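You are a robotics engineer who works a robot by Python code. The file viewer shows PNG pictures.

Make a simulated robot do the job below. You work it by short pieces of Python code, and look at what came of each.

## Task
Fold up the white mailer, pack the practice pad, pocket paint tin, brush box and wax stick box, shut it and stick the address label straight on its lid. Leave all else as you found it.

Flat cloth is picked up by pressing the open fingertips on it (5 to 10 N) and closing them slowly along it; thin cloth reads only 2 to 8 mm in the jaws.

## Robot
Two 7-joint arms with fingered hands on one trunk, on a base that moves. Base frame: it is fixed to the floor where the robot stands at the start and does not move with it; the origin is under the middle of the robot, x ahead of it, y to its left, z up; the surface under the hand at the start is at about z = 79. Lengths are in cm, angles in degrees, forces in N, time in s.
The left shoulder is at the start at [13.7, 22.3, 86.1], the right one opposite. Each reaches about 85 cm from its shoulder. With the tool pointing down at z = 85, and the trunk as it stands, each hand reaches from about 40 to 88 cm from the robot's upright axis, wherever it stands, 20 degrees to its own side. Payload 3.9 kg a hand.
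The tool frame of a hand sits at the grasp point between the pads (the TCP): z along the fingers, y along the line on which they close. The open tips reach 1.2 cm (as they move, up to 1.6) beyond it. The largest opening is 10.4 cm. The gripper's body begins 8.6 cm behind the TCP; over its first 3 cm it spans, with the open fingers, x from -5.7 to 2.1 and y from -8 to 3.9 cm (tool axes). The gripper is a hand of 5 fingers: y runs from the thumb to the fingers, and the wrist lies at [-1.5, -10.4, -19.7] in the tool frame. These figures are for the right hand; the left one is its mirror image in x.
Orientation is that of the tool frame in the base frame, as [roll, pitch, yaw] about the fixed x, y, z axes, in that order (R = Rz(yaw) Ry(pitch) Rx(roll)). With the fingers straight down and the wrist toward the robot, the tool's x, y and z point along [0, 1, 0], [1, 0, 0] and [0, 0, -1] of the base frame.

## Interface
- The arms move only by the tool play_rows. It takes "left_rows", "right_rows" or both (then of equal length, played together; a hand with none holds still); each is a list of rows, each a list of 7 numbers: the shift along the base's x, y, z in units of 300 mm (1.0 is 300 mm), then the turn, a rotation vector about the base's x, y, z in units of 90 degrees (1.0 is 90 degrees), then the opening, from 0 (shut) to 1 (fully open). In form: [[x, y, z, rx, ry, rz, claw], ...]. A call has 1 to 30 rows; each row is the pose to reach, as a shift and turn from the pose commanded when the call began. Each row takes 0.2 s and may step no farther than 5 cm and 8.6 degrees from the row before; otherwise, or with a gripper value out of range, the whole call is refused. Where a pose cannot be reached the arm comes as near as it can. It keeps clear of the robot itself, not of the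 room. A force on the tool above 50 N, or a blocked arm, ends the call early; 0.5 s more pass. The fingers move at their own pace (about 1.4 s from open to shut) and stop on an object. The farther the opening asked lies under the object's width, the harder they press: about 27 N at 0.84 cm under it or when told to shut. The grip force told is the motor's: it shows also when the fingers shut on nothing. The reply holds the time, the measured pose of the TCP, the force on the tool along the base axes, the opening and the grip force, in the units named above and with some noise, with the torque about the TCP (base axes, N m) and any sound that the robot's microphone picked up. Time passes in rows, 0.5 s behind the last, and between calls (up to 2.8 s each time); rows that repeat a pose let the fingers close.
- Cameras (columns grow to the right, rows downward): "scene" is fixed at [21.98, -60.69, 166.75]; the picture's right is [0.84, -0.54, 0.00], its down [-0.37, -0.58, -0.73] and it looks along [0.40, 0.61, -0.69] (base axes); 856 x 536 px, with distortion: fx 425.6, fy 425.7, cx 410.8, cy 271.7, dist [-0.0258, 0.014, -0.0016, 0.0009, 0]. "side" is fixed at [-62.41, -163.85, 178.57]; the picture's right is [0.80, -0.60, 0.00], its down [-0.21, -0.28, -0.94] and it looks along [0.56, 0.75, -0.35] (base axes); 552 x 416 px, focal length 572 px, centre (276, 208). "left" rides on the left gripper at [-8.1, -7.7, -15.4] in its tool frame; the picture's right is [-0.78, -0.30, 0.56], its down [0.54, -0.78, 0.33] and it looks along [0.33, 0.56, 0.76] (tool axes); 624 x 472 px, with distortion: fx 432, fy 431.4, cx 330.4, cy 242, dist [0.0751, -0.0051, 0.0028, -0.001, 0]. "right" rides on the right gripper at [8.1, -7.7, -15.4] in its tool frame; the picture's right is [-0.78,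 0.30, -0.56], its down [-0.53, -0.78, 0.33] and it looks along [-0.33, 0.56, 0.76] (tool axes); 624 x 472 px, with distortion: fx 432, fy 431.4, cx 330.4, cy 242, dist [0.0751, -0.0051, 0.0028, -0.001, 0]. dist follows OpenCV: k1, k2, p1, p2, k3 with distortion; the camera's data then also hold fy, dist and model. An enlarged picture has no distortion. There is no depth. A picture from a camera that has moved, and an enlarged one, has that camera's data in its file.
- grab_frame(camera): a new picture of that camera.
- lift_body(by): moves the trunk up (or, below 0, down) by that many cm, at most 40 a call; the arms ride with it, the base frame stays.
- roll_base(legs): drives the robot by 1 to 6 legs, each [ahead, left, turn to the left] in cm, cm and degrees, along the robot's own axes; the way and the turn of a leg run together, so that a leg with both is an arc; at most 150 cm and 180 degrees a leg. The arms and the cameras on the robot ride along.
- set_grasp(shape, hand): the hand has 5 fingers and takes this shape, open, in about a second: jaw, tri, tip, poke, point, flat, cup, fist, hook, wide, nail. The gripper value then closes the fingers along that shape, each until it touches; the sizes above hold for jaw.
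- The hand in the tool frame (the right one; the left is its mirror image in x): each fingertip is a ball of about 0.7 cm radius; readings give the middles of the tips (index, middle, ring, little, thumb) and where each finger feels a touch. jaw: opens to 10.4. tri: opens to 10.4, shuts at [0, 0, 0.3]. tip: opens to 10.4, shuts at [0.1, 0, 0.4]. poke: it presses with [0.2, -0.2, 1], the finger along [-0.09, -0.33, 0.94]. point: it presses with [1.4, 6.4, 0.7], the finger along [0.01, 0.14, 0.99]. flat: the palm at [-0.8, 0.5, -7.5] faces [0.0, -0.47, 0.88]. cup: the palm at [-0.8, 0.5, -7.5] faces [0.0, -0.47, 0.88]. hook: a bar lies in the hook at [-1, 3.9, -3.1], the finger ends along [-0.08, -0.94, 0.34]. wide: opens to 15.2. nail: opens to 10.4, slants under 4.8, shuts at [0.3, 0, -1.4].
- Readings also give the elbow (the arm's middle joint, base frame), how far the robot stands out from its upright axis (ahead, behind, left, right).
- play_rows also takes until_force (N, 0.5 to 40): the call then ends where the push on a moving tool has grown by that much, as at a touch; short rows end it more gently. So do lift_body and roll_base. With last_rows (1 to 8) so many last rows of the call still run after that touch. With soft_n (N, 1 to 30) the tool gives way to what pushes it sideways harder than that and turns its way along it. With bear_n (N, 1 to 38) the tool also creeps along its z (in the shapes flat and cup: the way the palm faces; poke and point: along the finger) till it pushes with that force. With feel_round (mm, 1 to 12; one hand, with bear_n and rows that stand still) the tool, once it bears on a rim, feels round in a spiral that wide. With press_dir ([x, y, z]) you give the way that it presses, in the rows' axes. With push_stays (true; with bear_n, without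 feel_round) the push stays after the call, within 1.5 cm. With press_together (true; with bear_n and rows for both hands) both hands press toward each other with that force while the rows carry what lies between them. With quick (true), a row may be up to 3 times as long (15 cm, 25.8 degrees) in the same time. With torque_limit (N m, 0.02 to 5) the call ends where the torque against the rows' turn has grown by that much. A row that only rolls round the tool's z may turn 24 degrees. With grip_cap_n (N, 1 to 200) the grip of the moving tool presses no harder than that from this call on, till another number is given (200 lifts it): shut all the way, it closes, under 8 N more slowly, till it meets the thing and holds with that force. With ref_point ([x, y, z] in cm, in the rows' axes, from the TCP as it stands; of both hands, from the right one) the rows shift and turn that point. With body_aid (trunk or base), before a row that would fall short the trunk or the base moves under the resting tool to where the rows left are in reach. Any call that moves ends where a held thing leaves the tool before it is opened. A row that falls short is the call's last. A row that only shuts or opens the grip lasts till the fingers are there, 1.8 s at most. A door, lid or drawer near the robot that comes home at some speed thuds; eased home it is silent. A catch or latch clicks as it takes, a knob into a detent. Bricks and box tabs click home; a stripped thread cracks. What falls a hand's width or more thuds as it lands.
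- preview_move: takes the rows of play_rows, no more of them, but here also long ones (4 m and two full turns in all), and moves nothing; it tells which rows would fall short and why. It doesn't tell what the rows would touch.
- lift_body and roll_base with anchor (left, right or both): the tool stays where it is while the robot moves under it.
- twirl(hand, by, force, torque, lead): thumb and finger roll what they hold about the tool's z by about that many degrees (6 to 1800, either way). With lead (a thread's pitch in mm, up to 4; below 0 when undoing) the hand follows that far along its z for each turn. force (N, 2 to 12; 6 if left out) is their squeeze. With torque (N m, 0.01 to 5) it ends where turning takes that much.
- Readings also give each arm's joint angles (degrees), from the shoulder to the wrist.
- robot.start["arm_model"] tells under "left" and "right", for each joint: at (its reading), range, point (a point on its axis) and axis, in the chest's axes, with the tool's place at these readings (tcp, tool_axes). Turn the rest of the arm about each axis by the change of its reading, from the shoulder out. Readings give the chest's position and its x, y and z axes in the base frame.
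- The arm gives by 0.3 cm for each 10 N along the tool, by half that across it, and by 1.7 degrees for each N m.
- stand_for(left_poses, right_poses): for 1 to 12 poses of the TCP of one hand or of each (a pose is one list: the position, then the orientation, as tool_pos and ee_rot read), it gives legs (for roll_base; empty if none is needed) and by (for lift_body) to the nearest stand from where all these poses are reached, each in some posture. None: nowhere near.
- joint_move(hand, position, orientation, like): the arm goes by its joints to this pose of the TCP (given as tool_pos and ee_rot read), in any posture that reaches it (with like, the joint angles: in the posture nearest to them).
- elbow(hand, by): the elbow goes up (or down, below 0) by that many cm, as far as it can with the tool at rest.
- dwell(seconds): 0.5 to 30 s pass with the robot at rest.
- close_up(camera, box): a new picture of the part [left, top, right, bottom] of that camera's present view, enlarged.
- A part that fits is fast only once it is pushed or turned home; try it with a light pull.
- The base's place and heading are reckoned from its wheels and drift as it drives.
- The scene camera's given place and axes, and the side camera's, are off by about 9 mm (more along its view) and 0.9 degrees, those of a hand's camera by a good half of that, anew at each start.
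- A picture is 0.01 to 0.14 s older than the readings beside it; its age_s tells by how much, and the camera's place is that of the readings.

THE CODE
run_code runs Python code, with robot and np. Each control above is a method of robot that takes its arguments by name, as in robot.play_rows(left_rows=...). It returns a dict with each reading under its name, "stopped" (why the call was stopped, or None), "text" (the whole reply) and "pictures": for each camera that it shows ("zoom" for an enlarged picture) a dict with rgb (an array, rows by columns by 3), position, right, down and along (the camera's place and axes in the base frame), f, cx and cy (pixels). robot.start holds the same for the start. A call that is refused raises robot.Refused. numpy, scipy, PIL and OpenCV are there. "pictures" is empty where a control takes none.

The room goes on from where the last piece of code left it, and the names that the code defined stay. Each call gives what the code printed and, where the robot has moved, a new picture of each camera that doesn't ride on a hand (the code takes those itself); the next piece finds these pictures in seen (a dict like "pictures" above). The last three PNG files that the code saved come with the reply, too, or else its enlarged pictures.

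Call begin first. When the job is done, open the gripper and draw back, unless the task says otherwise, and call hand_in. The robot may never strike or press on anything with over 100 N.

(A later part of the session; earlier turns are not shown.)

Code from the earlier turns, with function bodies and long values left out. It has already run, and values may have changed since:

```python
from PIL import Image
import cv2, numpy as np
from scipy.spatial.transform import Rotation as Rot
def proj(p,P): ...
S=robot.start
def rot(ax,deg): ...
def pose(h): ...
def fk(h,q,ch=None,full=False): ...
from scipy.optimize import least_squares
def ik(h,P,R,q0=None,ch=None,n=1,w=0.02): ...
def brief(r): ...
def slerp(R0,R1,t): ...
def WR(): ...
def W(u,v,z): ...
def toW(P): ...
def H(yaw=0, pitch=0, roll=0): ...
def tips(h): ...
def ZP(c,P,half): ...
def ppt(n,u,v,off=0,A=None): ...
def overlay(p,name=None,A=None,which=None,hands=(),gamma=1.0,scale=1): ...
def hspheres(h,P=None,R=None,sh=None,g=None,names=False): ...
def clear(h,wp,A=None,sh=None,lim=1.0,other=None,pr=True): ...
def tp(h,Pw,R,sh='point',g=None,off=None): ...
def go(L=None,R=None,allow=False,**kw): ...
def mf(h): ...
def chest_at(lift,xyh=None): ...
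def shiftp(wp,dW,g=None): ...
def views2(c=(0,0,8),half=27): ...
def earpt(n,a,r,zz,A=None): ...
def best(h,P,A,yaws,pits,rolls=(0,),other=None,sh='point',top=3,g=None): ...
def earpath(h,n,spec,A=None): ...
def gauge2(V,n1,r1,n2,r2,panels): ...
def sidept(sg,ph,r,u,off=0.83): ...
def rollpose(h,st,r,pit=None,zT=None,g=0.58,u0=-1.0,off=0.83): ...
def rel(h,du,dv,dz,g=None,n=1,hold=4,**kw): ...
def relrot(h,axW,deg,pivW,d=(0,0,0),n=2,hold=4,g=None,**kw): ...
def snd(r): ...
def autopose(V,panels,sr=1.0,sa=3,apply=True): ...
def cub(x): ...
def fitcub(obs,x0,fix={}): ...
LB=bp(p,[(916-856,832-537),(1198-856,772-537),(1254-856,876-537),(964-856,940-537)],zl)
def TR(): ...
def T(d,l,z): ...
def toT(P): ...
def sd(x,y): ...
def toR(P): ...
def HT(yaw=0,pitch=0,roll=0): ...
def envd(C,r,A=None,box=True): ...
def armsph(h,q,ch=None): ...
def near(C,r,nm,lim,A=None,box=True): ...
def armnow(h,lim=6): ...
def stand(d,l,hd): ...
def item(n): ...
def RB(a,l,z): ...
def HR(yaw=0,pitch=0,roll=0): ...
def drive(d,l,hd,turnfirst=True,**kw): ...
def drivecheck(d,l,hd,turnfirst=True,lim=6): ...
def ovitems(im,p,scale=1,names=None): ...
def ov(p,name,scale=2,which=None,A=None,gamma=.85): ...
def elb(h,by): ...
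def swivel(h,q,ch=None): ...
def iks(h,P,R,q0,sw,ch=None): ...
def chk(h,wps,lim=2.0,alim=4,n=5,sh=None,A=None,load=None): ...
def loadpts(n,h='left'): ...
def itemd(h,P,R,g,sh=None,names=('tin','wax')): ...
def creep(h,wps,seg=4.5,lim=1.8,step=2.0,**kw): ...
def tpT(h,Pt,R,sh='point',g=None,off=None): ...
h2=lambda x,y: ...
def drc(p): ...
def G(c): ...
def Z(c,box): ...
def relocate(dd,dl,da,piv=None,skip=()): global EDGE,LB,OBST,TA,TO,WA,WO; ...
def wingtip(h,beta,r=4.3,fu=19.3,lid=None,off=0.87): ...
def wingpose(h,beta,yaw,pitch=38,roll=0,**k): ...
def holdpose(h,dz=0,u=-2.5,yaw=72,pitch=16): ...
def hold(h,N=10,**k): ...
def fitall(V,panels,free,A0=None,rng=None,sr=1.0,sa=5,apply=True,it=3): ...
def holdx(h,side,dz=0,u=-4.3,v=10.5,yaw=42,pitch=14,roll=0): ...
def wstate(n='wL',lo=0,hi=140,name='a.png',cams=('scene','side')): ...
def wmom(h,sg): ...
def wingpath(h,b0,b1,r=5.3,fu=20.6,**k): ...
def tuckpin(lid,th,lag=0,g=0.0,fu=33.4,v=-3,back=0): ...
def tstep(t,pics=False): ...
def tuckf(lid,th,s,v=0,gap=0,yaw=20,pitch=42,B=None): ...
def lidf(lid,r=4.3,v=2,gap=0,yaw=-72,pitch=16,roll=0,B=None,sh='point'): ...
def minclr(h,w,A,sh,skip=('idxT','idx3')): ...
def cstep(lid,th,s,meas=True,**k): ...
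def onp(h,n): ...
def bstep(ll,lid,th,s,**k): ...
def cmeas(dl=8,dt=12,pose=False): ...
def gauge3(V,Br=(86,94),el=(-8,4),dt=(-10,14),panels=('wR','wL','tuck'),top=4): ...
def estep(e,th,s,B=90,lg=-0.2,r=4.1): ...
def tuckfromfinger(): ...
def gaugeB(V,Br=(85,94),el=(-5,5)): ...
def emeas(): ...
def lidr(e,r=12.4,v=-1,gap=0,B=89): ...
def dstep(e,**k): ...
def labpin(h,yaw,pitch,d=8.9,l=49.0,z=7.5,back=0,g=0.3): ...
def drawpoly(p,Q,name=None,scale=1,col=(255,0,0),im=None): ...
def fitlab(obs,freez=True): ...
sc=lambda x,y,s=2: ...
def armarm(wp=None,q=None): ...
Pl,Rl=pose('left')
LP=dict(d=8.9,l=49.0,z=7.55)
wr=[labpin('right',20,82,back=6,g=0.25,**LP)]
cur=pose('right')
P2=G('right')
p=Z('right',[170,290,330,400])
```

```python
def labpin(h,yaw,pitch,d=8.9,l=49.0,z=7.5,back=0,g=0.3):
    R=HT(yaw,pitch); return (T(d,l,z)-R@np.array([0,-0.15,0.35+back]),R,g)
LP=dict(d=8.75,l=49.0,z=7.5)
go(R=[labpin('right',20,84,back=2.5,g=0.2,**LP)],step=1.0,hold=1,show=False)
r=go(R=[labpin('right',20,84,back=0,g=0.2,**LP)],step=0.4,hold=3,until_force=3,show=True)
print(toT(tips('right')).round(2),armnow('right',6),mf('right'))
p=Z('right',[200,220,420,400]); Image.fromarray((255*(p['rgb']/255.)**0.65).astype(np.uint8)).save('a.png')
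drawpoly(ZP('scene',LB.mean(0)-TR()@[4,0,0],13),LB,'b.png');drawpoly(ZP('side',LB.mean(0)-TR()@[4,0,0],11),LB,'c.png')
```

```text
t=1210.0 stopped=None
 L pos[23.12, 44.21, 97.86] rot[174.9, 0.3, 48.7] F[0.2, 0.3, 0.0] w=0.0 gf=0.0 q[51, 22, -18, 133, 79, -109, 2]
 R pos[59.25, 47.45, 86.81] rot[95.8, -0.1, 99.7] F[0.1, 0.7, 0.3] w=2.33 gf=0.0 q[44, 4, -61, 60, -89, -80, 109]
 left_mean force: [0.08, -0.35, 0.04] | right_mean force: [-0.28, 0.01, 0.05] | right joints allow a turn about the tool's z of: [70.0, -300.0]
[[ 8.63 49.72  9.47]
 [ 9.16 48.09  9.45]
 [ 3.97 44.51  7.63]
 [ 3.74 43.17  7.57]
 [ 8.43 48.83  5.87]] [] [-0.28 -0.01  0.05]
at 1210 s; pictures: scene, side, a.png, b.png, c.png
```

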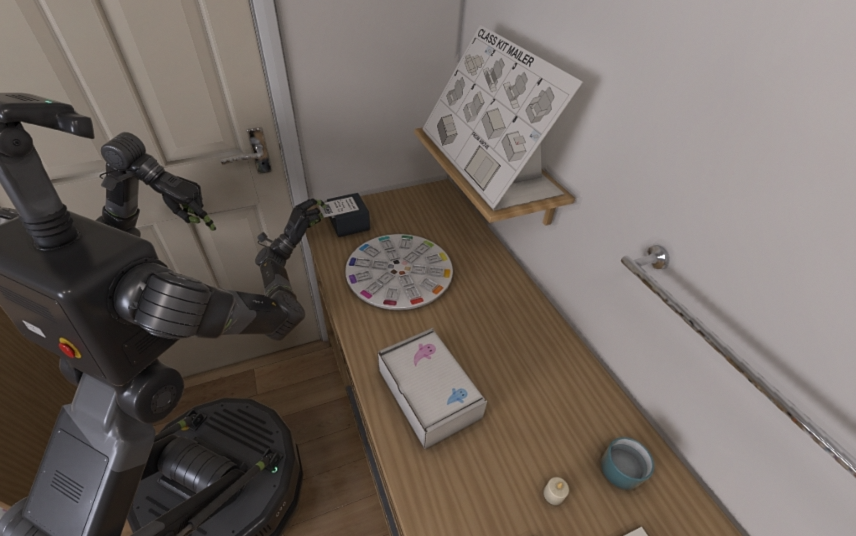

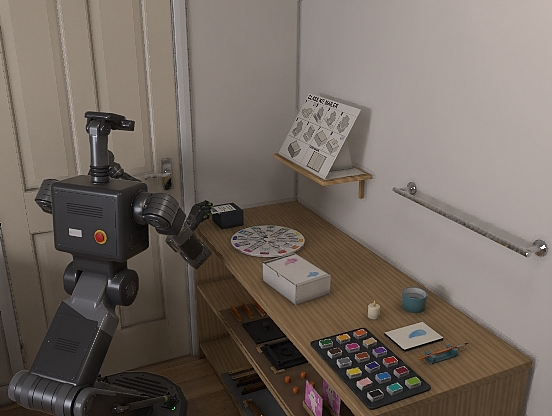

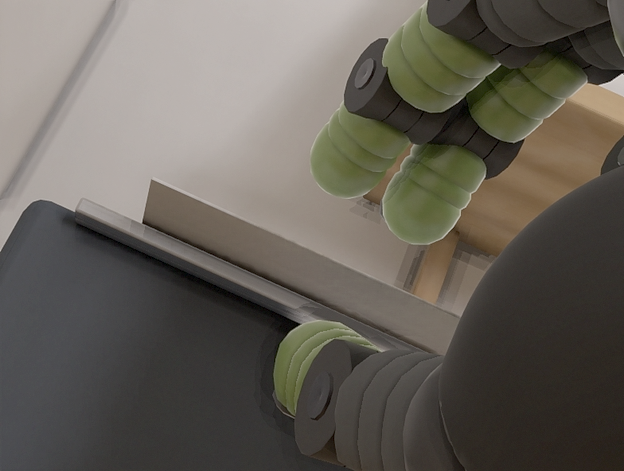

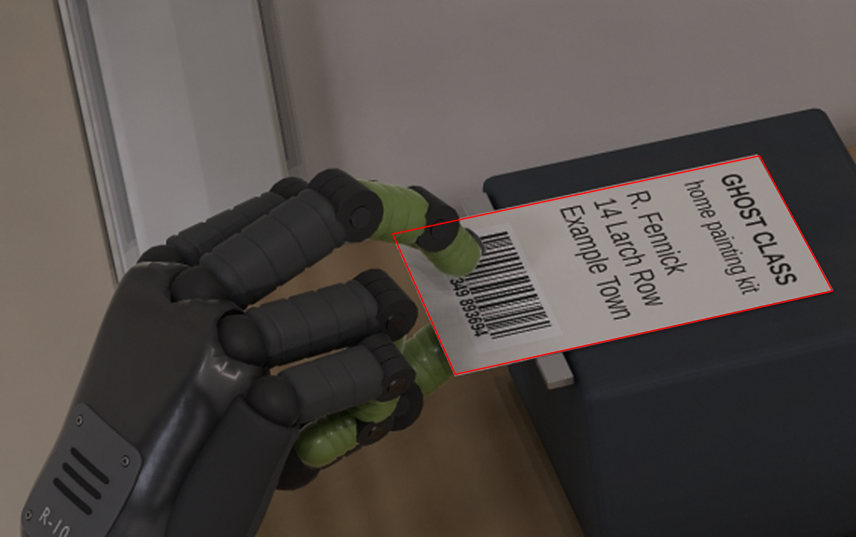

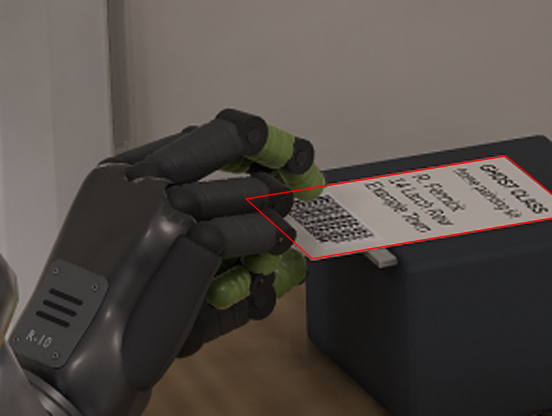

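```python
LP['d']=8.9
go(R=[labpin('right',20,84,back=0,g=0.2,**LP)],step=0.4,hold=2,show=False)
r=rel('right',0,0,0,g=0.06,n=3,hold=3,grip_cap_n=10); print(mf('right'),r.get('right_touch'),r['right_width'])
r=rel('right',0,0,0,g=0.0,n=1,hold=6,grip_cap_n=10); brief(r); print(r['right_fingertips'],toT(tips('right')).round(2))
p=Z('right',[200,220,420,400]); Image.fromarray((255*(p['rgb']/255.)**0.65).astype(np.uint8)).save('a.png')
drawpoly(ZP('scene',LB.mean(0)-TR()@[4,0,0],13),LB,'b.png');drawpoly(ZP('side',LB.mean(0)-TR()@[4,0,0],11),LB,'c.png')
```

```text
[-0.11 -0.04 -0.02] None 0.48
t=1214.9 stopped=None
 L pos[23.12, 44.21, 97.86] rot[174.9, 0.3, 48.7] F[0.8, -0.4, -0.1] w=0.0 gf=0.0 q[51, 22, -18, 133, 79, -109, 2]
 R pos[59.66, 47.57, 86.72] rot[96.1, 0.3, 99.7] F[0.9, -0.5, 0.4] w=0.0 gf=9.8 q[45, 4, -61, 59, -89, -79, 109]
 left_mean force: [0.03, -0.06, -0.22] | right_mean force: [0.11, 0.1, 0.12] | right_touch: [[0.79, 0.08, 0.41], [-0.97, 0.04, 0.41], -, -, [-0.07, 0.01, 0.17]] | right joints allow a turn about the tool's z of: [70.0, -300.0]
[[0.75, 0.57, 0.37], [-0.92, 0.56, 0.32], [-2.52, -0.66, -6.45], [-3.65, -0.69, -6.93], [0.0, -0.48, 0.24]] [[ 8.88 49.83  8.19]
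 [ 9.41 48.25  8.2 ]
 [ 3.5  44.4   7.71]
 [ 3.44 43.17  7.74]
 [ 8.91 49.04  7.17]]
at 1215 s; pictures: scene, side, a.png, b.png, c.png
```

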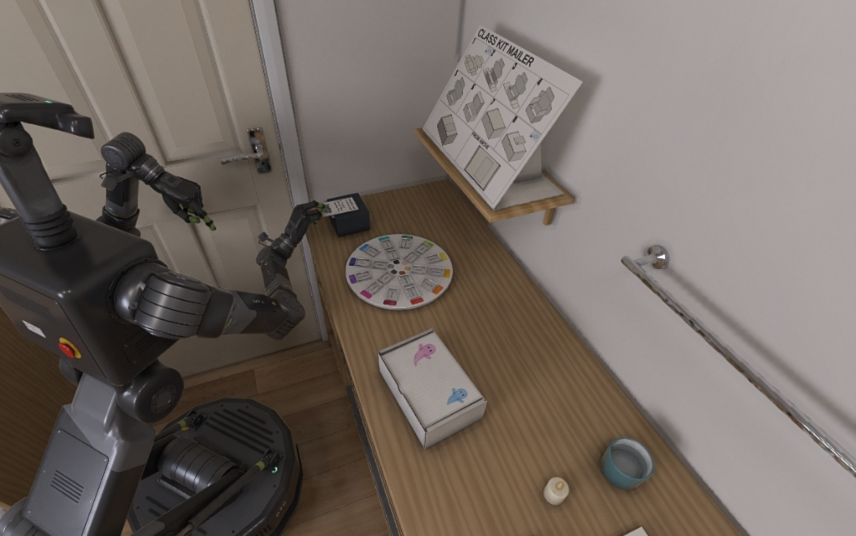

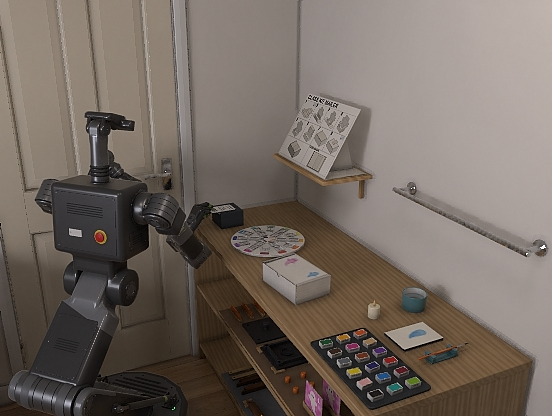

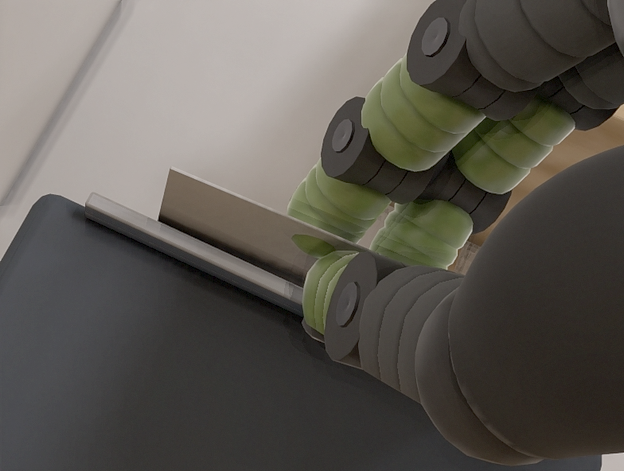

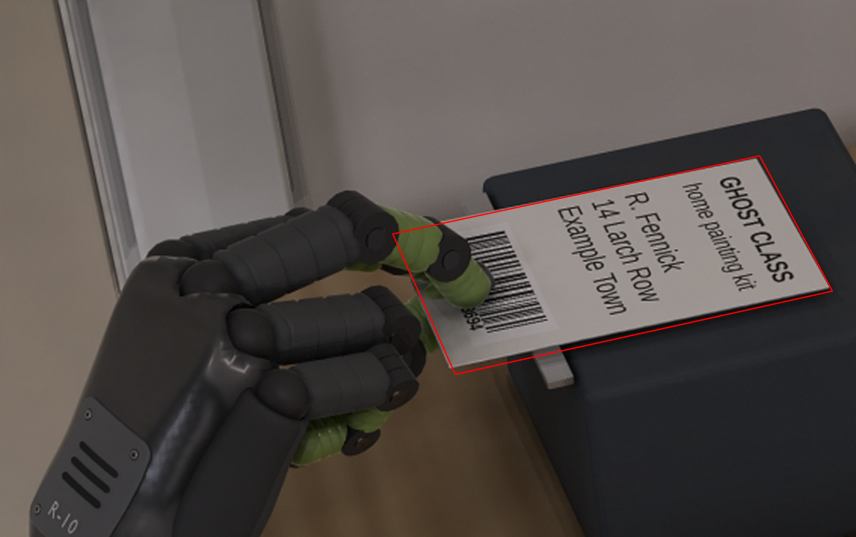

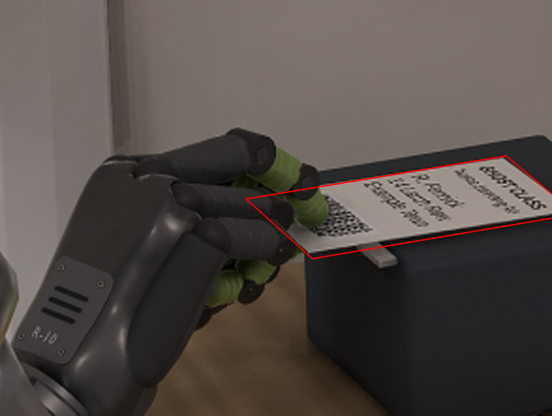

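```python
def relT(h,dd,dl,dz,**k):
    v=TR()@np.array([dd,dl,dz],float)@WR(); return rel(h,*v,**k)
for i in range(3):
    r=relT('right',0,0,0.5,n=2,hold=3,until_force=4); print(mf('right'),r['stopped'],r.get('right_touch'))
    if r['stopped']: break
p=Z('right',[170,200,420,400]); Image.fromarray((255*(p['rgb']/255.)**0.65).astype(np.uint8)).save('a.png')
drawpoly(ZP('scene',LB.mean(0)-TR()@[2,0,0],13),LB,'b.png');drawpoly(ZP('side',LB.mean(0)-TR()@[2,0,0],11),LB,'c.png')
```

```text
[ 0.12  0.19 -0.49] None [[0.84, 0.12, 0.36], [-0.86, 0.07, 0.36], None, None, [-0.08, 0.01, 0.33]]
[-0.01  0.36 -0.03] None [[0.79, 0.09, 0.44], [-0.95, 0.13, 0.27], None, None, [-0.1, 0.03, 0.3]]
[ 0.14 -0.08  0.34] None [[0.73, 0.05, 0.41], [-0.82, 0.06, 0.36], None, None, [-0.08, 0.06, 0.28]]
at 1219 s; pictures: scene, side, a.png, b.png, c.png
```

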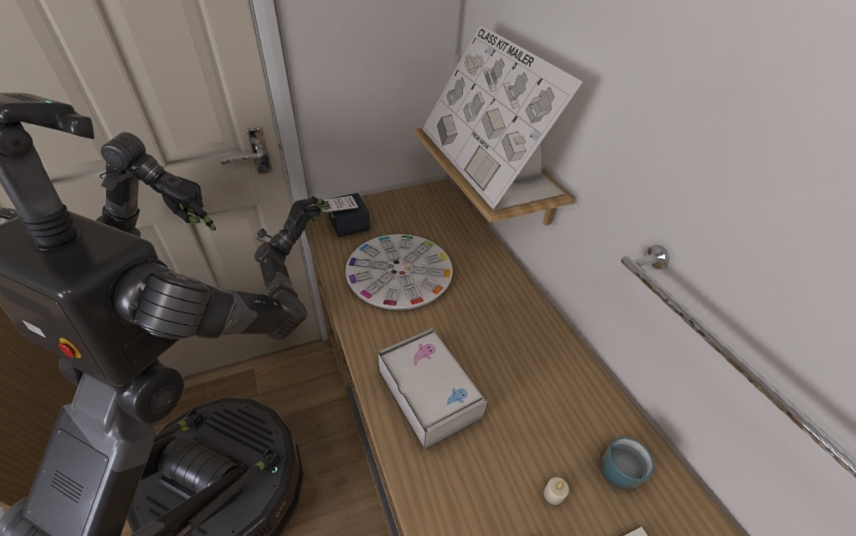

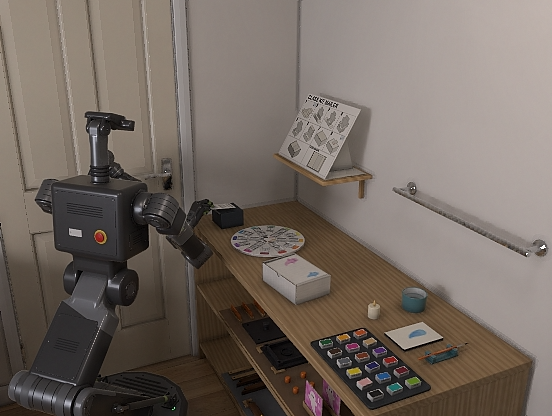

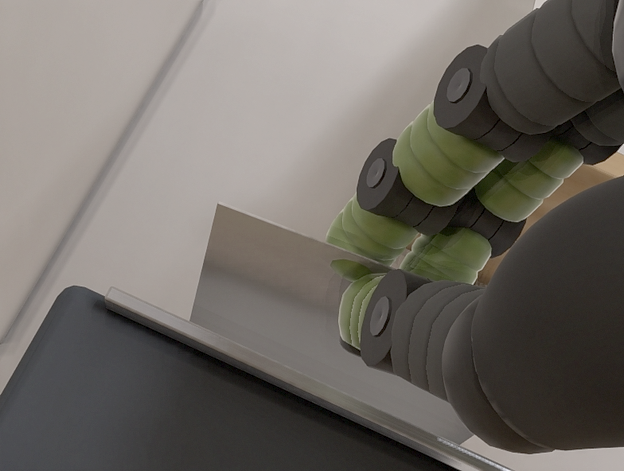

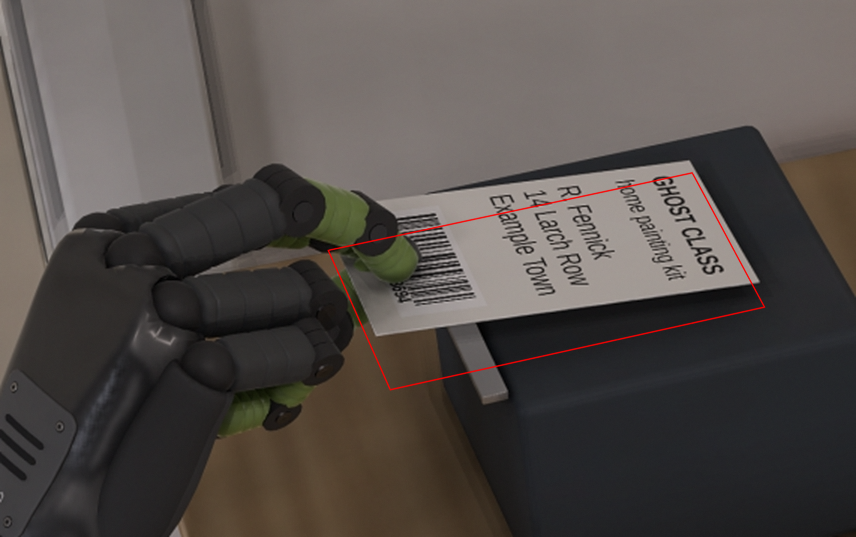

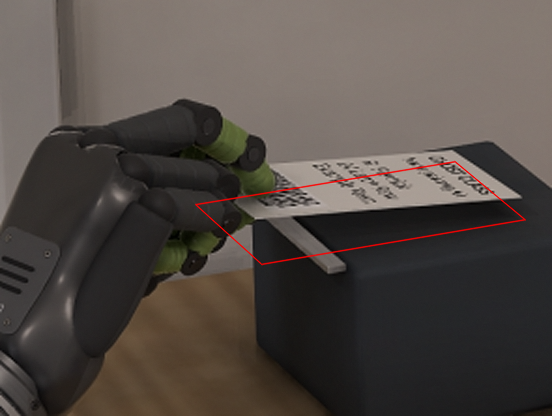

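```python
P,R=pose('right')
wr=[(P+np.array([0,0,4.]),R,0.0),(T(8,44,17),HT(20,74),0.0)]
chk('right',wr); creep('right',wr,seg=4.5); print(armarm(),S.get('right_touch'))
P,R=pose('right')
# first guess of the label's corners in the tool frame
R0=HT(20,84); P0=labpin('right',20,84,**LP)[0]
LT=(LB-P0)@R0; LT[:,1]=0.05; print(LT.round(2))
def labnow(): P,R=pose('right'); return LT@R.T+P
c=labnow().mean(0)
LV={'scene':ZP('scene',c,11),'side':ZP('side',c,9),'r':G('right')}
drawpoly(LV['scene'],labnow(),'a.png'); drawpoly(LV['side'],labnow(),'b.png',scale=1.5); drawpoly(LV['r'],labnow(),'c.png',scale=2)
```

```text
0 [46, 7, -59, 69, -85, -77, 100] err 0.0 {'disp/thb': 1.7, 'label/thb': 0.4}
1 [44, 15, -56, 95, -68, -77, 80] err 0.0 {}
[ 8.7 48.9 13.2] elbow [-10.  10.   7.] [ 46   7 -58  70 -86 -76  99] [] [0.6, -0.8, 0.2]
[ 8.1 46.5 15. ] elbow [-9.  8.  7.] [ 43  11 -56  84 -79 -75  89] [] [-0.5, 1.2, 0.1]
[ 7.8 43.9 16.9] elbow [-9.  6.  6.] [ 41  14 -52  95 -71 -74  79] [('table', 'elbow', 4.6)] [0.8, -0.2, -0.5]
(6.7, 'idxT', 'fore') [[0.81, 0.03, 0.29], [-0.9, 0.18, 0.27], None, None, [-0.13, 0.02, 0.25]]
[[ 3.9   0.05  0.43]
 [ 0.16  0.05 11.1 ]
 [-6.91  0.05  8.59]
 [-3.15  0.05 -2.02]]
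at 1221 s; pictures: scene, side, a.png, b.png, c.png
```

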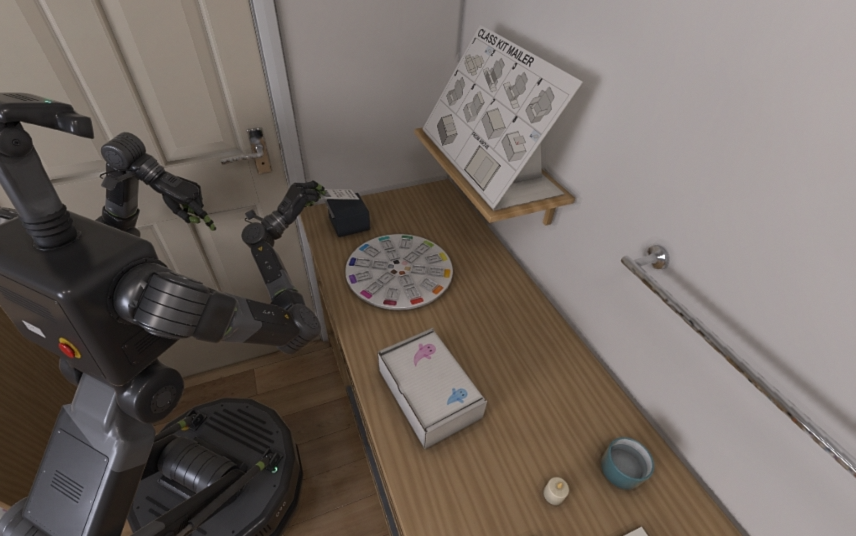

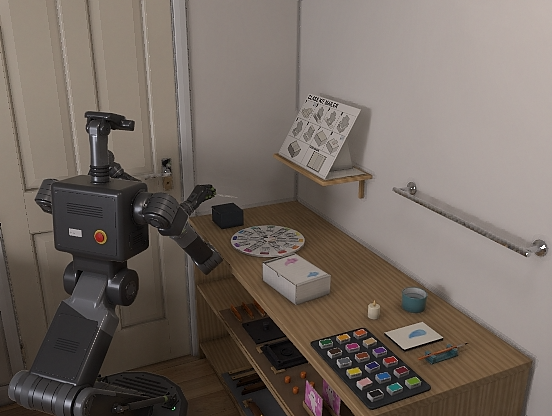

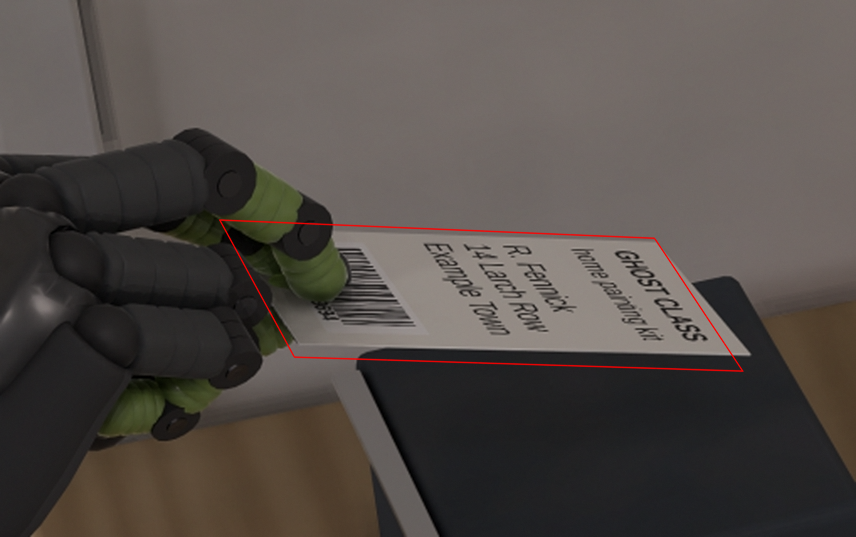

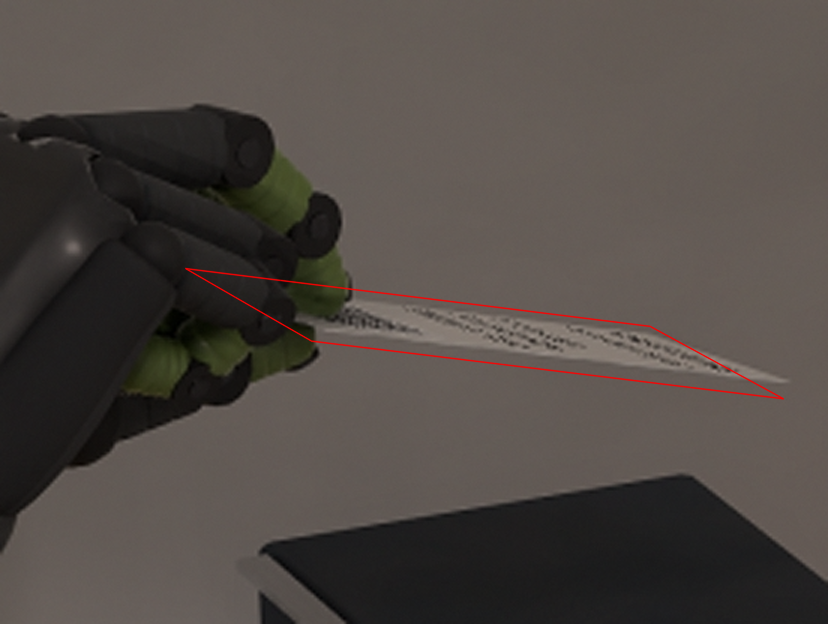

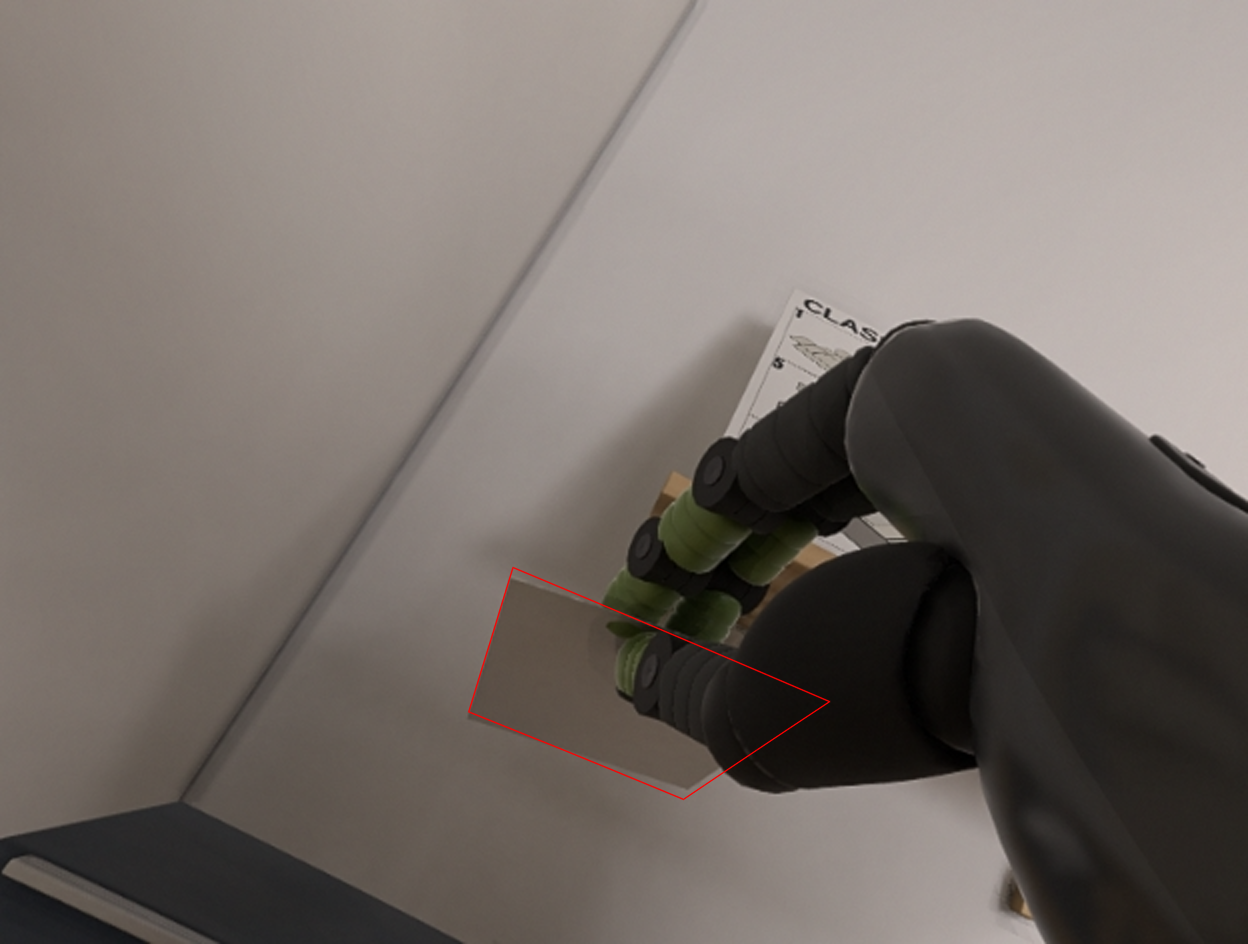

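```python
LAB=np.array([[-5.68,3.77,0],[5.68,3.77,0],[5.68,-3.77,0],[-5.68,-3.77,0]])  # label frame: x long (to the far end), y left, z up
def fithand(obs,PR=None):
    global LT,LR,Lt
    P,R=PR or pose('right'); ex=(LT[1]+LT[2]-LT[0]-LT[3]); ex/=np.linalg.norm(ex); ey=LT[0]-LT[3]; ey-=ex*(ex@ey); ey/=np.linalg.norm(ey); R0=np.c_[ex,ey,np.cross(ex,ey)]; t0=LT.mean(0)
    def mk(x): return Rot.from_rotvec(np.radians(x[3:])).as_matrix()@R0,t0+x[:3]
    def f(x):
        Rl,t=mk(x); X=(LAB@Rl.T+t)@R.T+P; o=[]
        for p,k,px,wt in obs: o+=list(wt*(proj(p,X[k])[0]-px)/p['f']*np.linalg.norm(X[k]-p['position']))
        return np.r_[o,x*1e-3]
    s=least_squares(f,np.zeros(6)); LR,Lt=mk(s.x); LT=LAB@LR.T+Lt; print(s.x.round(2),s.fun[:-6].round(2)); print(LT.round(2))
fithand([(LV['r'],0,sc(512,579),2),(LV['r'],1,sc(468,717),2),(LV['r'],2,sc(688,790),2),
 (LV['scene'],1,sc(657,239,1),1),(LV['scene'],2,sc(750,354,1),1),(LV['scene'],3,sc(297,344,1),1),(LV['side'],1,sc(650,331,1.5),.7),(LV['side'],2,sc(790,381,1.5),.7)])
P,R=pose('right')
wr=[(T(6,36,20),HT(20,72),0.0)]
chk('right',wr,load=LT,lim=4,alim=6)
```

```text
[-0.11  0.09  0.03  0.9   0.18 -3.91] [-0.01 -0.05  0.   -0.02 -0.02 -0.09 -0.    0.12  0.01  0.1   0.01  0.09
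  0.04  0.02  0.04  0.02]
[[ 3.82 -0.17  0.43]
 [ 0.08 -0.08 11.15]
 [-7.02  0.44  8.67]
 [-3.28  0.35 -2.05]]
0 [34, 22, -49, 116, -66, -78, 68] err 0.0 {'table/elb': 3.6}
at 1221 s; pictures: none, as the robot has not moved
```

```python
w=drivecheck(-51,-10,45,lim=8)
assert not w or min(x[1] for x in w.values())>3
drive(-51,-10,45)
w=drivecheck(-46,-12,-15,lim=8)
assert not w or min(x[1] for x in w.values())>3
drive(-46,-12,-15)
print(S.get('right_touch'),toT(labnow()).round(1),toW(pose('right')[0]),toW(pose('left')[0]))
drawpoly(G('right'),labnow(),'c.png',scale=1.5)
```

```text
drive near: {'table': ('relbow', 4.5), 'lwall': ('lelbow', 4.6), 'label': ('rthb2', 7.7)}
t=1224.0 stopped=None
 L pos[13.31, 26.24, 97.95] rot[175.1, 0.1, 49.8] F[0.0, -0.1, -0.6] w=0.0 gf=0.0 q[51, 22, -18, 133, 79, -109, 1]
 R pos[48.41, 25.69, 96.06] rot[106.2, -0.3, 101.0] F[0.4, 0.5, -0.5] w=0.0 gf=9.7 q[41, 14, -52, 95, -71, -74, 79]
 right_touch: [[0.81, 0.07, 0.34], [-0.9, 0.03, 0.31], -, -, [0.08, 0.05, 0.28]]
[-9.54, 0.3, 34.9] T [-50.95  -9.85] 45.15 [64.2, 40.4, 41.1, 35.6]
drive near: {'F': ('rcam', 6.6), 'lid': ('rcam', 7.4), 'tuck': ('rcam', 7.4), 'wL': ('rthb1', 8.0), 'oL': ('rthb1', 7.6), 'iL': ('rthb1', 7.5), 'sL': ('rthb1', 7.5)}
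t=1228.4 stopped=None
 L pos[28.29, -10.45, 97.9] rot[175.0, 0.2, -11.3] F[0.4, 0.1, -0.9] w=0.0 gf=0.1 q[51, 22, -18, 133, 79, -109, 1]
 R pos[44.78, -41.31, 96.13] rot[106.1, -0.3, 39.9] F[-0.3, 0.0, -0.2] w=0.0 gf=9.7 q[41, 14, -52, 95, -71, -74, 79]
 right_touch: [[0.73, 0.0, 0.29], [-0.97, 0.13, 0.29], -, -, [-0.02, -0.09, 0.23]]
[-5.51, -2.85, -26.5] T [-46.42 -12.23] -16.25 [64.0, 40.5, 41.1, 35.6]
[[0.73, 0.0, 0.29], [-0.97, 0.13, 0.29], None, None, [-0.02, -0.09, 0.23]] [[ 12.6 -38.4  16.8]
 [ 18.2 -47.9  13.9]
 [ 11.9 -51.9  15.1]
 [  6.4 -42.5  18. ]] [ -8.59 -22.06  17.08] [-26.88   7.77  18.85]
at 1228 s; pictures: scene, side, c.png
```

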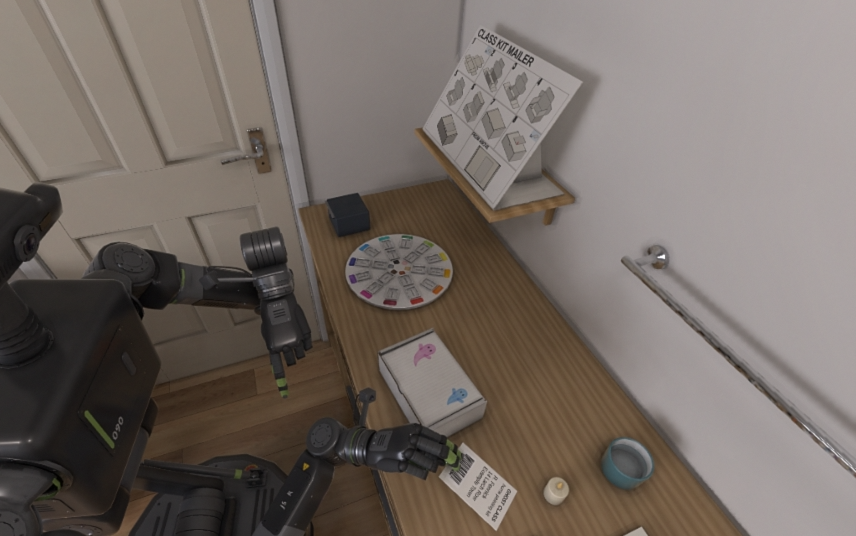

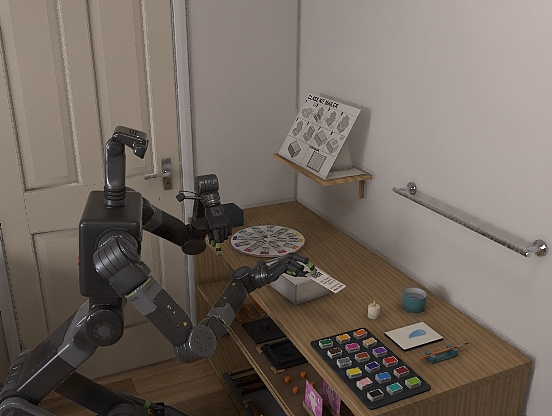

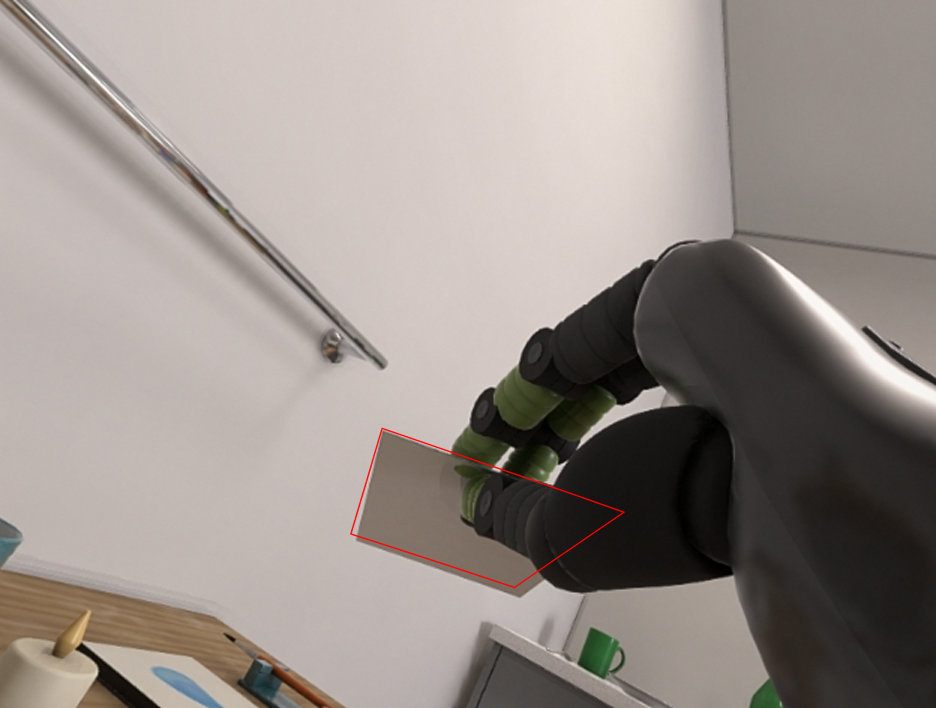

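```python
def lidz(u): return float(ppt('lid',14.4+(7.23-u),0,-0.12)[2])
def labpose(al,dz=0,uf=5.7,v=-1.8,yaw=0,du=0,g=0.0,roll=0):
    Rw=rot([0,0,1],yaw+1e-9)@rot([0,1,0],al+1e-9)@rot([1,0,0],roll+1e-9); far=np.array([uf+du,v,lidz(uf)+0.03+dz]); c=far-Rw@np.array([5.68,0,0])
    R=WR()@Rw@LR.T; return (W(*c)-R@Lt,R,g)
print(lidz(5.7),lidz(-5.7))
for al in (12,15,18,21):
    w=labpose(al); print(al,toW(w[0]).round(1),near(*hspheres('right',w[0],w[1],'tri',0.0,True),2.5),near(*hspheres('right',w[0],w[1],'tri',0.1,True),1.2))
def labfing(x=4.8,al=17,gap=0,yaw=-62,pitch=12,roll=0,uf=5.7,v=-1.8):
    Rw=rot([0,1,0],al+1e-9); far=np.array([uf,v,lidz(uf)+0.06]); return tp('left',far+Rw@np.array([x-5.68,0,0.7])+[0,0,gap],H(yaw,pitch,roll))
for st in ((-46,-12,-15),(-42,-12,-15)):
    ch=chest_at(20,stand(*st)); print(st)
    for nm,h,w in [('place','right',labpose(17)),('hover','right',labpose(17,dz=5)),('out','right',labpose(17,du=-6)),('fing','left',labfing()),('fing up','left',labfing(gap=6))]:
        s=ik(h,w[0],w[1],q0=S[h+'_joint angles'],ch=ch)
        if s:
            pts=fk(h,s[0][0],ch,True)[2]; e=envd(*armsph(h,s[0][0],ch)[:2],box=False); print('  ',nm,s[0][0].round(),round(s[0][1]),'elbow',toT(s[0][2]).round(),'sw dist %.0f'%np.linalg.norm(pts[1]-pts[5]),min((round(float(v.min()),1),k) for k,v in e.items()))
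        else: print('  ',nm,None)
clear('right',labpose(17),sh='tri',lim=2,other=(*labfing()[:2],1.0,'point'))
```

```text
7.466682090000019 6.9296685515125995
12 [-4.6 -1.8  9.6] [('table', 'wrist1', 2.3), ('F', 'thb1', 0.1), ('lid', 'thb1', 0.8), ('tuck', 'thb1', 0.8)] [('F', 'thb1', -0.5), ('lid', 'thb1', 0.2), ('tuck', 'thb1', 0.2)]
15 [-4.5 -1.8 10.1] [('F', 'thb1', 0.7), ('lid', 'thb1', 1.4), ('tuck', 'thb1', 1.4)] [('F', 'thb1', 0.1), ('lid', 'thb1', 0.8), ('tuck', 'thb1', 0.8)]
18 [-4.3 -1.8 10.7] [('F', 'thb1', 1.3), ('lid', 'thb1', 2.1), ('tuck', 'thb1', 2.1)] [('F', 'thb1', 0.8)]
21 [-4.1 -1.8 11.2] [('F', 'thb1', 2.0)] []
(-46, -12, -15)
   place [ 49.  23. -72.  89. -89. -36. 142.] 30 elbow [-30. -51.   9.] sw dist 48 (5.0, 'table')
   hover [ 39.  17. -51.  96. -84. -18. 124.] 40 elbow [-32. -47.   5.] sw dist 45 (8.5, 'table')
   out [ 39.  28. -67. 102. -89. -34. 134.] 38 elbow [-35. -52.   7.] sw dist 43 (10.3, 'table')
   fing [ 57.  32. -37.  84.  61. -63. -11.] 52 elbow [-10.  18.  15.] sw dist 49 (11.5, 'table')
   fing up [ 71.  38. -51.  86.  70. -60.  -4.] 55 elbow [-8. 21. 21.] sw dist 49 (16.3, 'table')
(-42, -12, -15)
   place [ 42.  26. -68.  98. -89. -34. 136.] 36 elbow [-29. -51.   7.] sw dist 44 (5.0, 'table')
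   hover [ 25.  12. -38. 105. -70.  -7.  99.] 35 elbow [-34. -43.   1.] sw dist 42 (8.5, 'table')
   out [ 33.  31. -65. 109. -89. -34. 130.] 35 elbow [-34. -53.   6.] sw dist 40 (10.3, 'table')
   fing [ 52.  34. -36.  95.  58. -65.  -4.] 49 elbow [-7. 20. 13.] sw dist 45 (9.1, 'table')
   fing up [ 66.  41. -48.  97.  66. -63.   3.] 47 elbow [-5. 22. 20.] sw dist 45 (14.2, 'table')
[('F', 'thb1', 1.1), ('lid', 'thb1', 1.9), ('tuck', 'thb1', 1.9)]
at 1228 s; pictures: none, as the robot has not moved
```

```python
elb('left',8)
wl=[tp('left',(-8,14,20),H(-62,12)),tp('left',(0,10,18),H(-62,12))]
chk('left',wl,alim=6); creep('left',wl,seg=9); print(armarm())
pl=G('left'); ov(pl,'a.png',scale=2,which=['F','oL','oR','lid','B'])
autopose({'l':pl},['F','oL','oR'],sr=2.0,sa=3.75,apply=False)
c=labnow().mean(0); drawpoly(ZP('scene',c,11),labnow(),'b.png')
```

```text
elbow [-9.7 22.6 19.4] [ 63.  42. -37. 133.  88. -85.   4.] None
0 [38, 61, -9, 122, 80, -76, 1] err 0.0 {}
1 [53, 53, -27, 104, 76, -71, -7] err 0.0 {}
[-6.6 -8.9 18.7] elbow [-13.  28.  20.] [ 56  54 -30 131  88 -80   2] [] [-0.1, 0.6, 0.0]
[-1.3 -4.1 18.8] elbow [-17.  33.  21.] [ 50  62 -23 128  86 -74   1] [] [0.1, 0.6, -0.5]
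[ 3.9  0.5 18.6] elbow [-20.  35.  23.] [ 43  70 -20 123  84 -66   3] [] [0.8, 0.2, -0.2]
[ 8.  -0.8 17.7] elbow [-17.  32.  21.] [ 49  62 -25 114  80 -69  -2] [] [0.8, 0.1, 0.0]
[12.2 -2.5 16.7] elbow [-14.  29.  20.] [ 54  54 -28 104  78 -70  -6] [] [0.7, 0.1, 0.6]
(16.8, 'idxT', 'cam')
autopose [24.46 -0.1  -1.1  -0.95]
at 1235 s; pictures: scene, side, a.png, b.png
```

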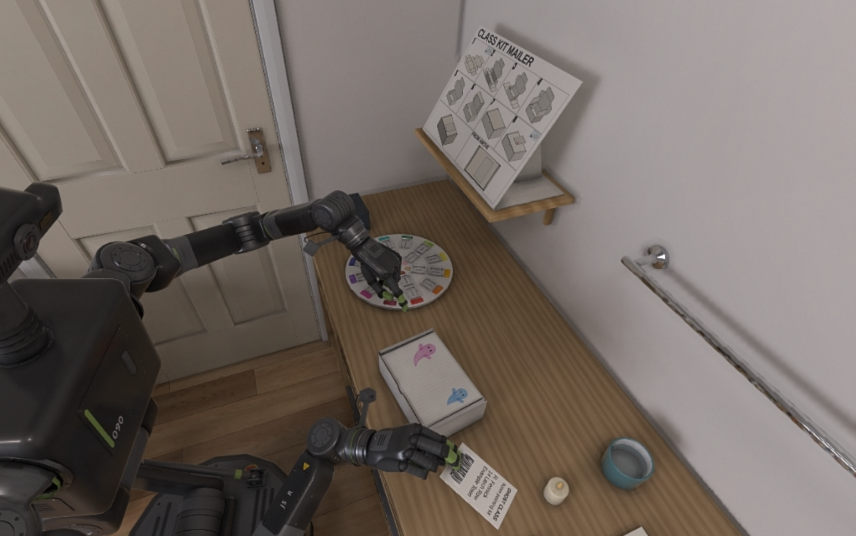

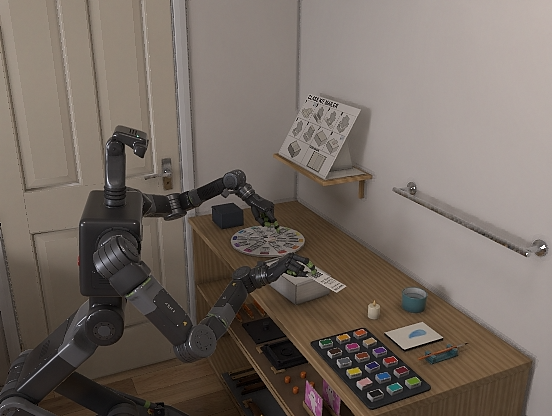

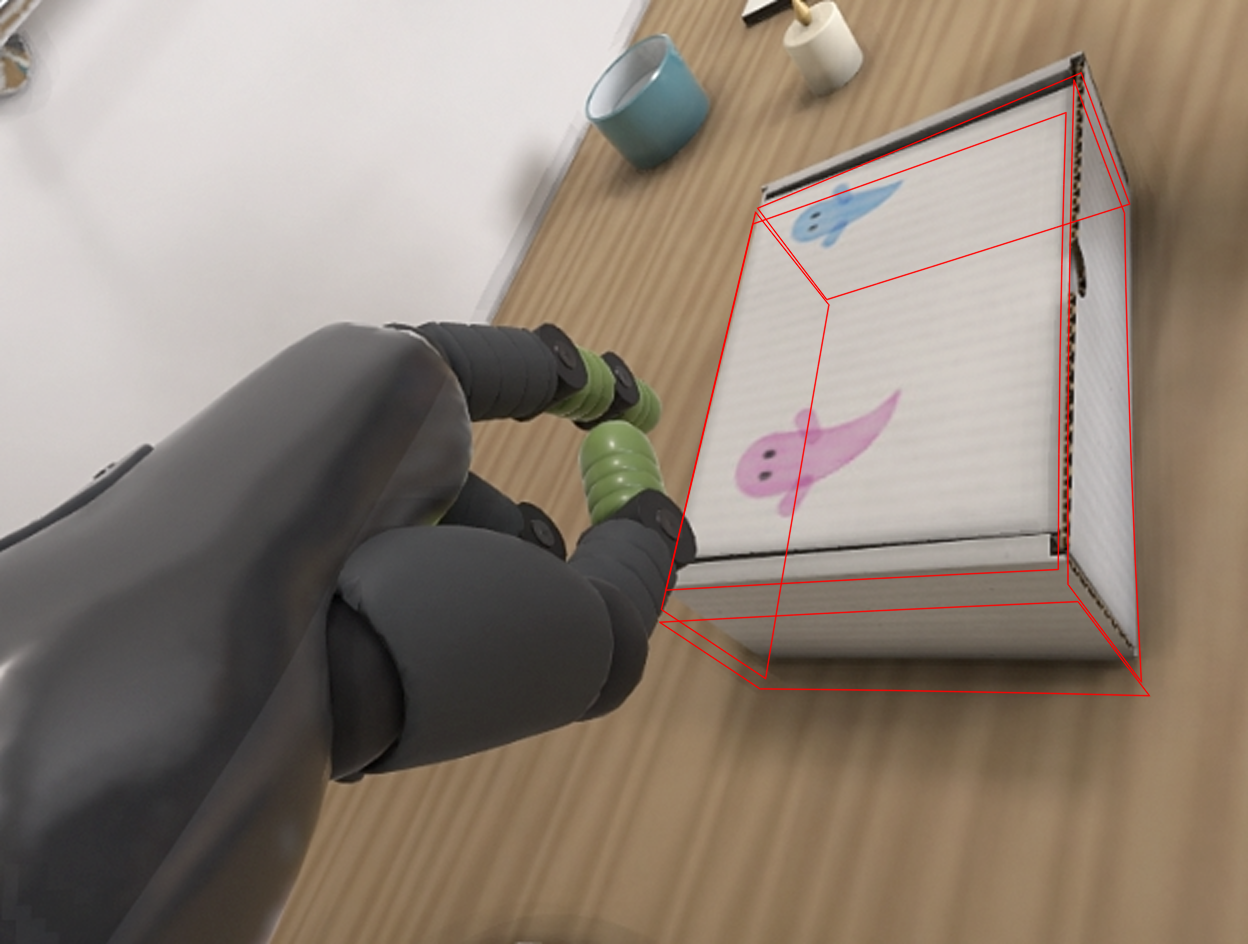

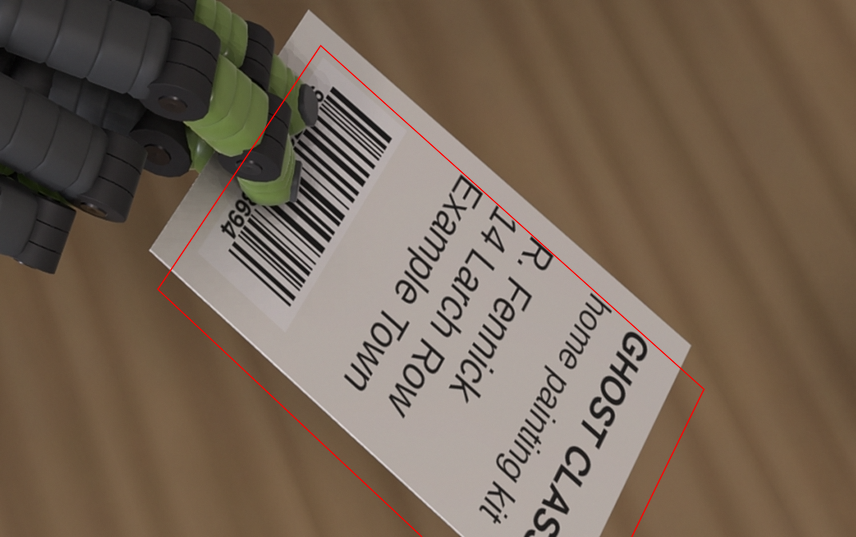

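```python
dW=WR()@np.array([-0.1,-1.1,0])@TR(); relocate(dW[0],dW[1],-0.95)
wr=[labpose(18,dz=8,du=-3,v=-8),labpose(18,dz=3)]
chk('right',wr,load=LT,lim=2.5,alim=5)
for w in wr: print(armarm(w))
go(L=[tp('left',(1,12,18),H(-62,12))],show=False)
creep('right',wr,seg=8); print(armarm(),S.get('right_touch'))
def labviews():
    c=W(0,-1,8); return {'scene':ZP('scene',c,14),'side':ZP('side',c,12),'l':G('left'),'r':G('right')}
def labdraw(V):
    tg=[W(u,v,lidz(u)) for u,v in((-5.68,1.97),(5.68,1.97),(5.68,-5.57),(-5.68,-5.57))]
    for k,n,s in (('scene','a.png',1),('l','b.png',2),('r','c.png',2)):
        im=overlay(V[k],None,which=['F','oL','oR','lid'],scale=s); im=drawpoly(V[k],tg,None,s,(0,200,0),im); drawpoly(V[k],labnow(),n,s,(0,80,255),im)
LV=labviews(); labdraw(LV)
autopose({k:LV[k] for k in('l',)},['F','oL','oR'],sr=.6,sa=2.25,apply=False); autopose({k:LV[k] for k in('scene','side')},['F','oL','oR'],sr=.6,sa=2.25,apply=False)
```

```text
0 [35, 23, -40, 103, -62, -9, 107] err 0.0 {}
1 [38, 16, -51, 92, -93, -17, 133] err 0.0 {}
(18.3, 'idxT', 'idxT')
(12.0, 'idxT', 'idxT')
[ 10.1 -37.6  17.4] elbow [-33. -48.   6.] [ 40  18 -53 102 -66 -66  82] [] [-0.5, -0.2, 0.7]
[ 10.1 -34.7  17.6] elbow [-34. -50.   7.] [ 40  23 -54 106 -61 -56  88] [] [0.6, 0.1, 0.5]
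[  9.8 -32.3  18.1] elbow [-35. -52.   8.] [ 41  27 -54 108 -58 -45  94] [] [0.2, 0.1, -0.8]
[  9.8 -29.7  18.4] elbow [-35. -54.   9.] [ 42  30 -54 107 -60 -32 105] [] [-1.0, 0.4, -0.1]
[  9.5 -27.1  18.6] elbow [-35. -53.   8.] [ 41  29 -50 104 -69 -17 121] [] [0.8, 0.6, 0.2]
[ 10.6 -23.6  16.1] elbow [-34. -50.   7.] [ 40  22 -51  99 -78 -18 124] [] [0.8, 0.1, -0.2]
[ 11.8 -20.5  13.8] elbow [-33. -47.   6.] [ 39  17 -53  92 -90 -20 133] [] [-0.6, 0.1, 0.0]
(13.2, 'idxT', 'idxT') [[0.74, -0.04, 0.29], [-0.85, 0.15, 0.33], None, None, [-0.04, 0.01, 0.27]]
autopose [22.25 -0.15  0.15  0.  ]
autopose [23.25 -0.15 -0.3   0.  ]
at 1244 s; pictures: scene, side, a.png, b.png, c.png
```

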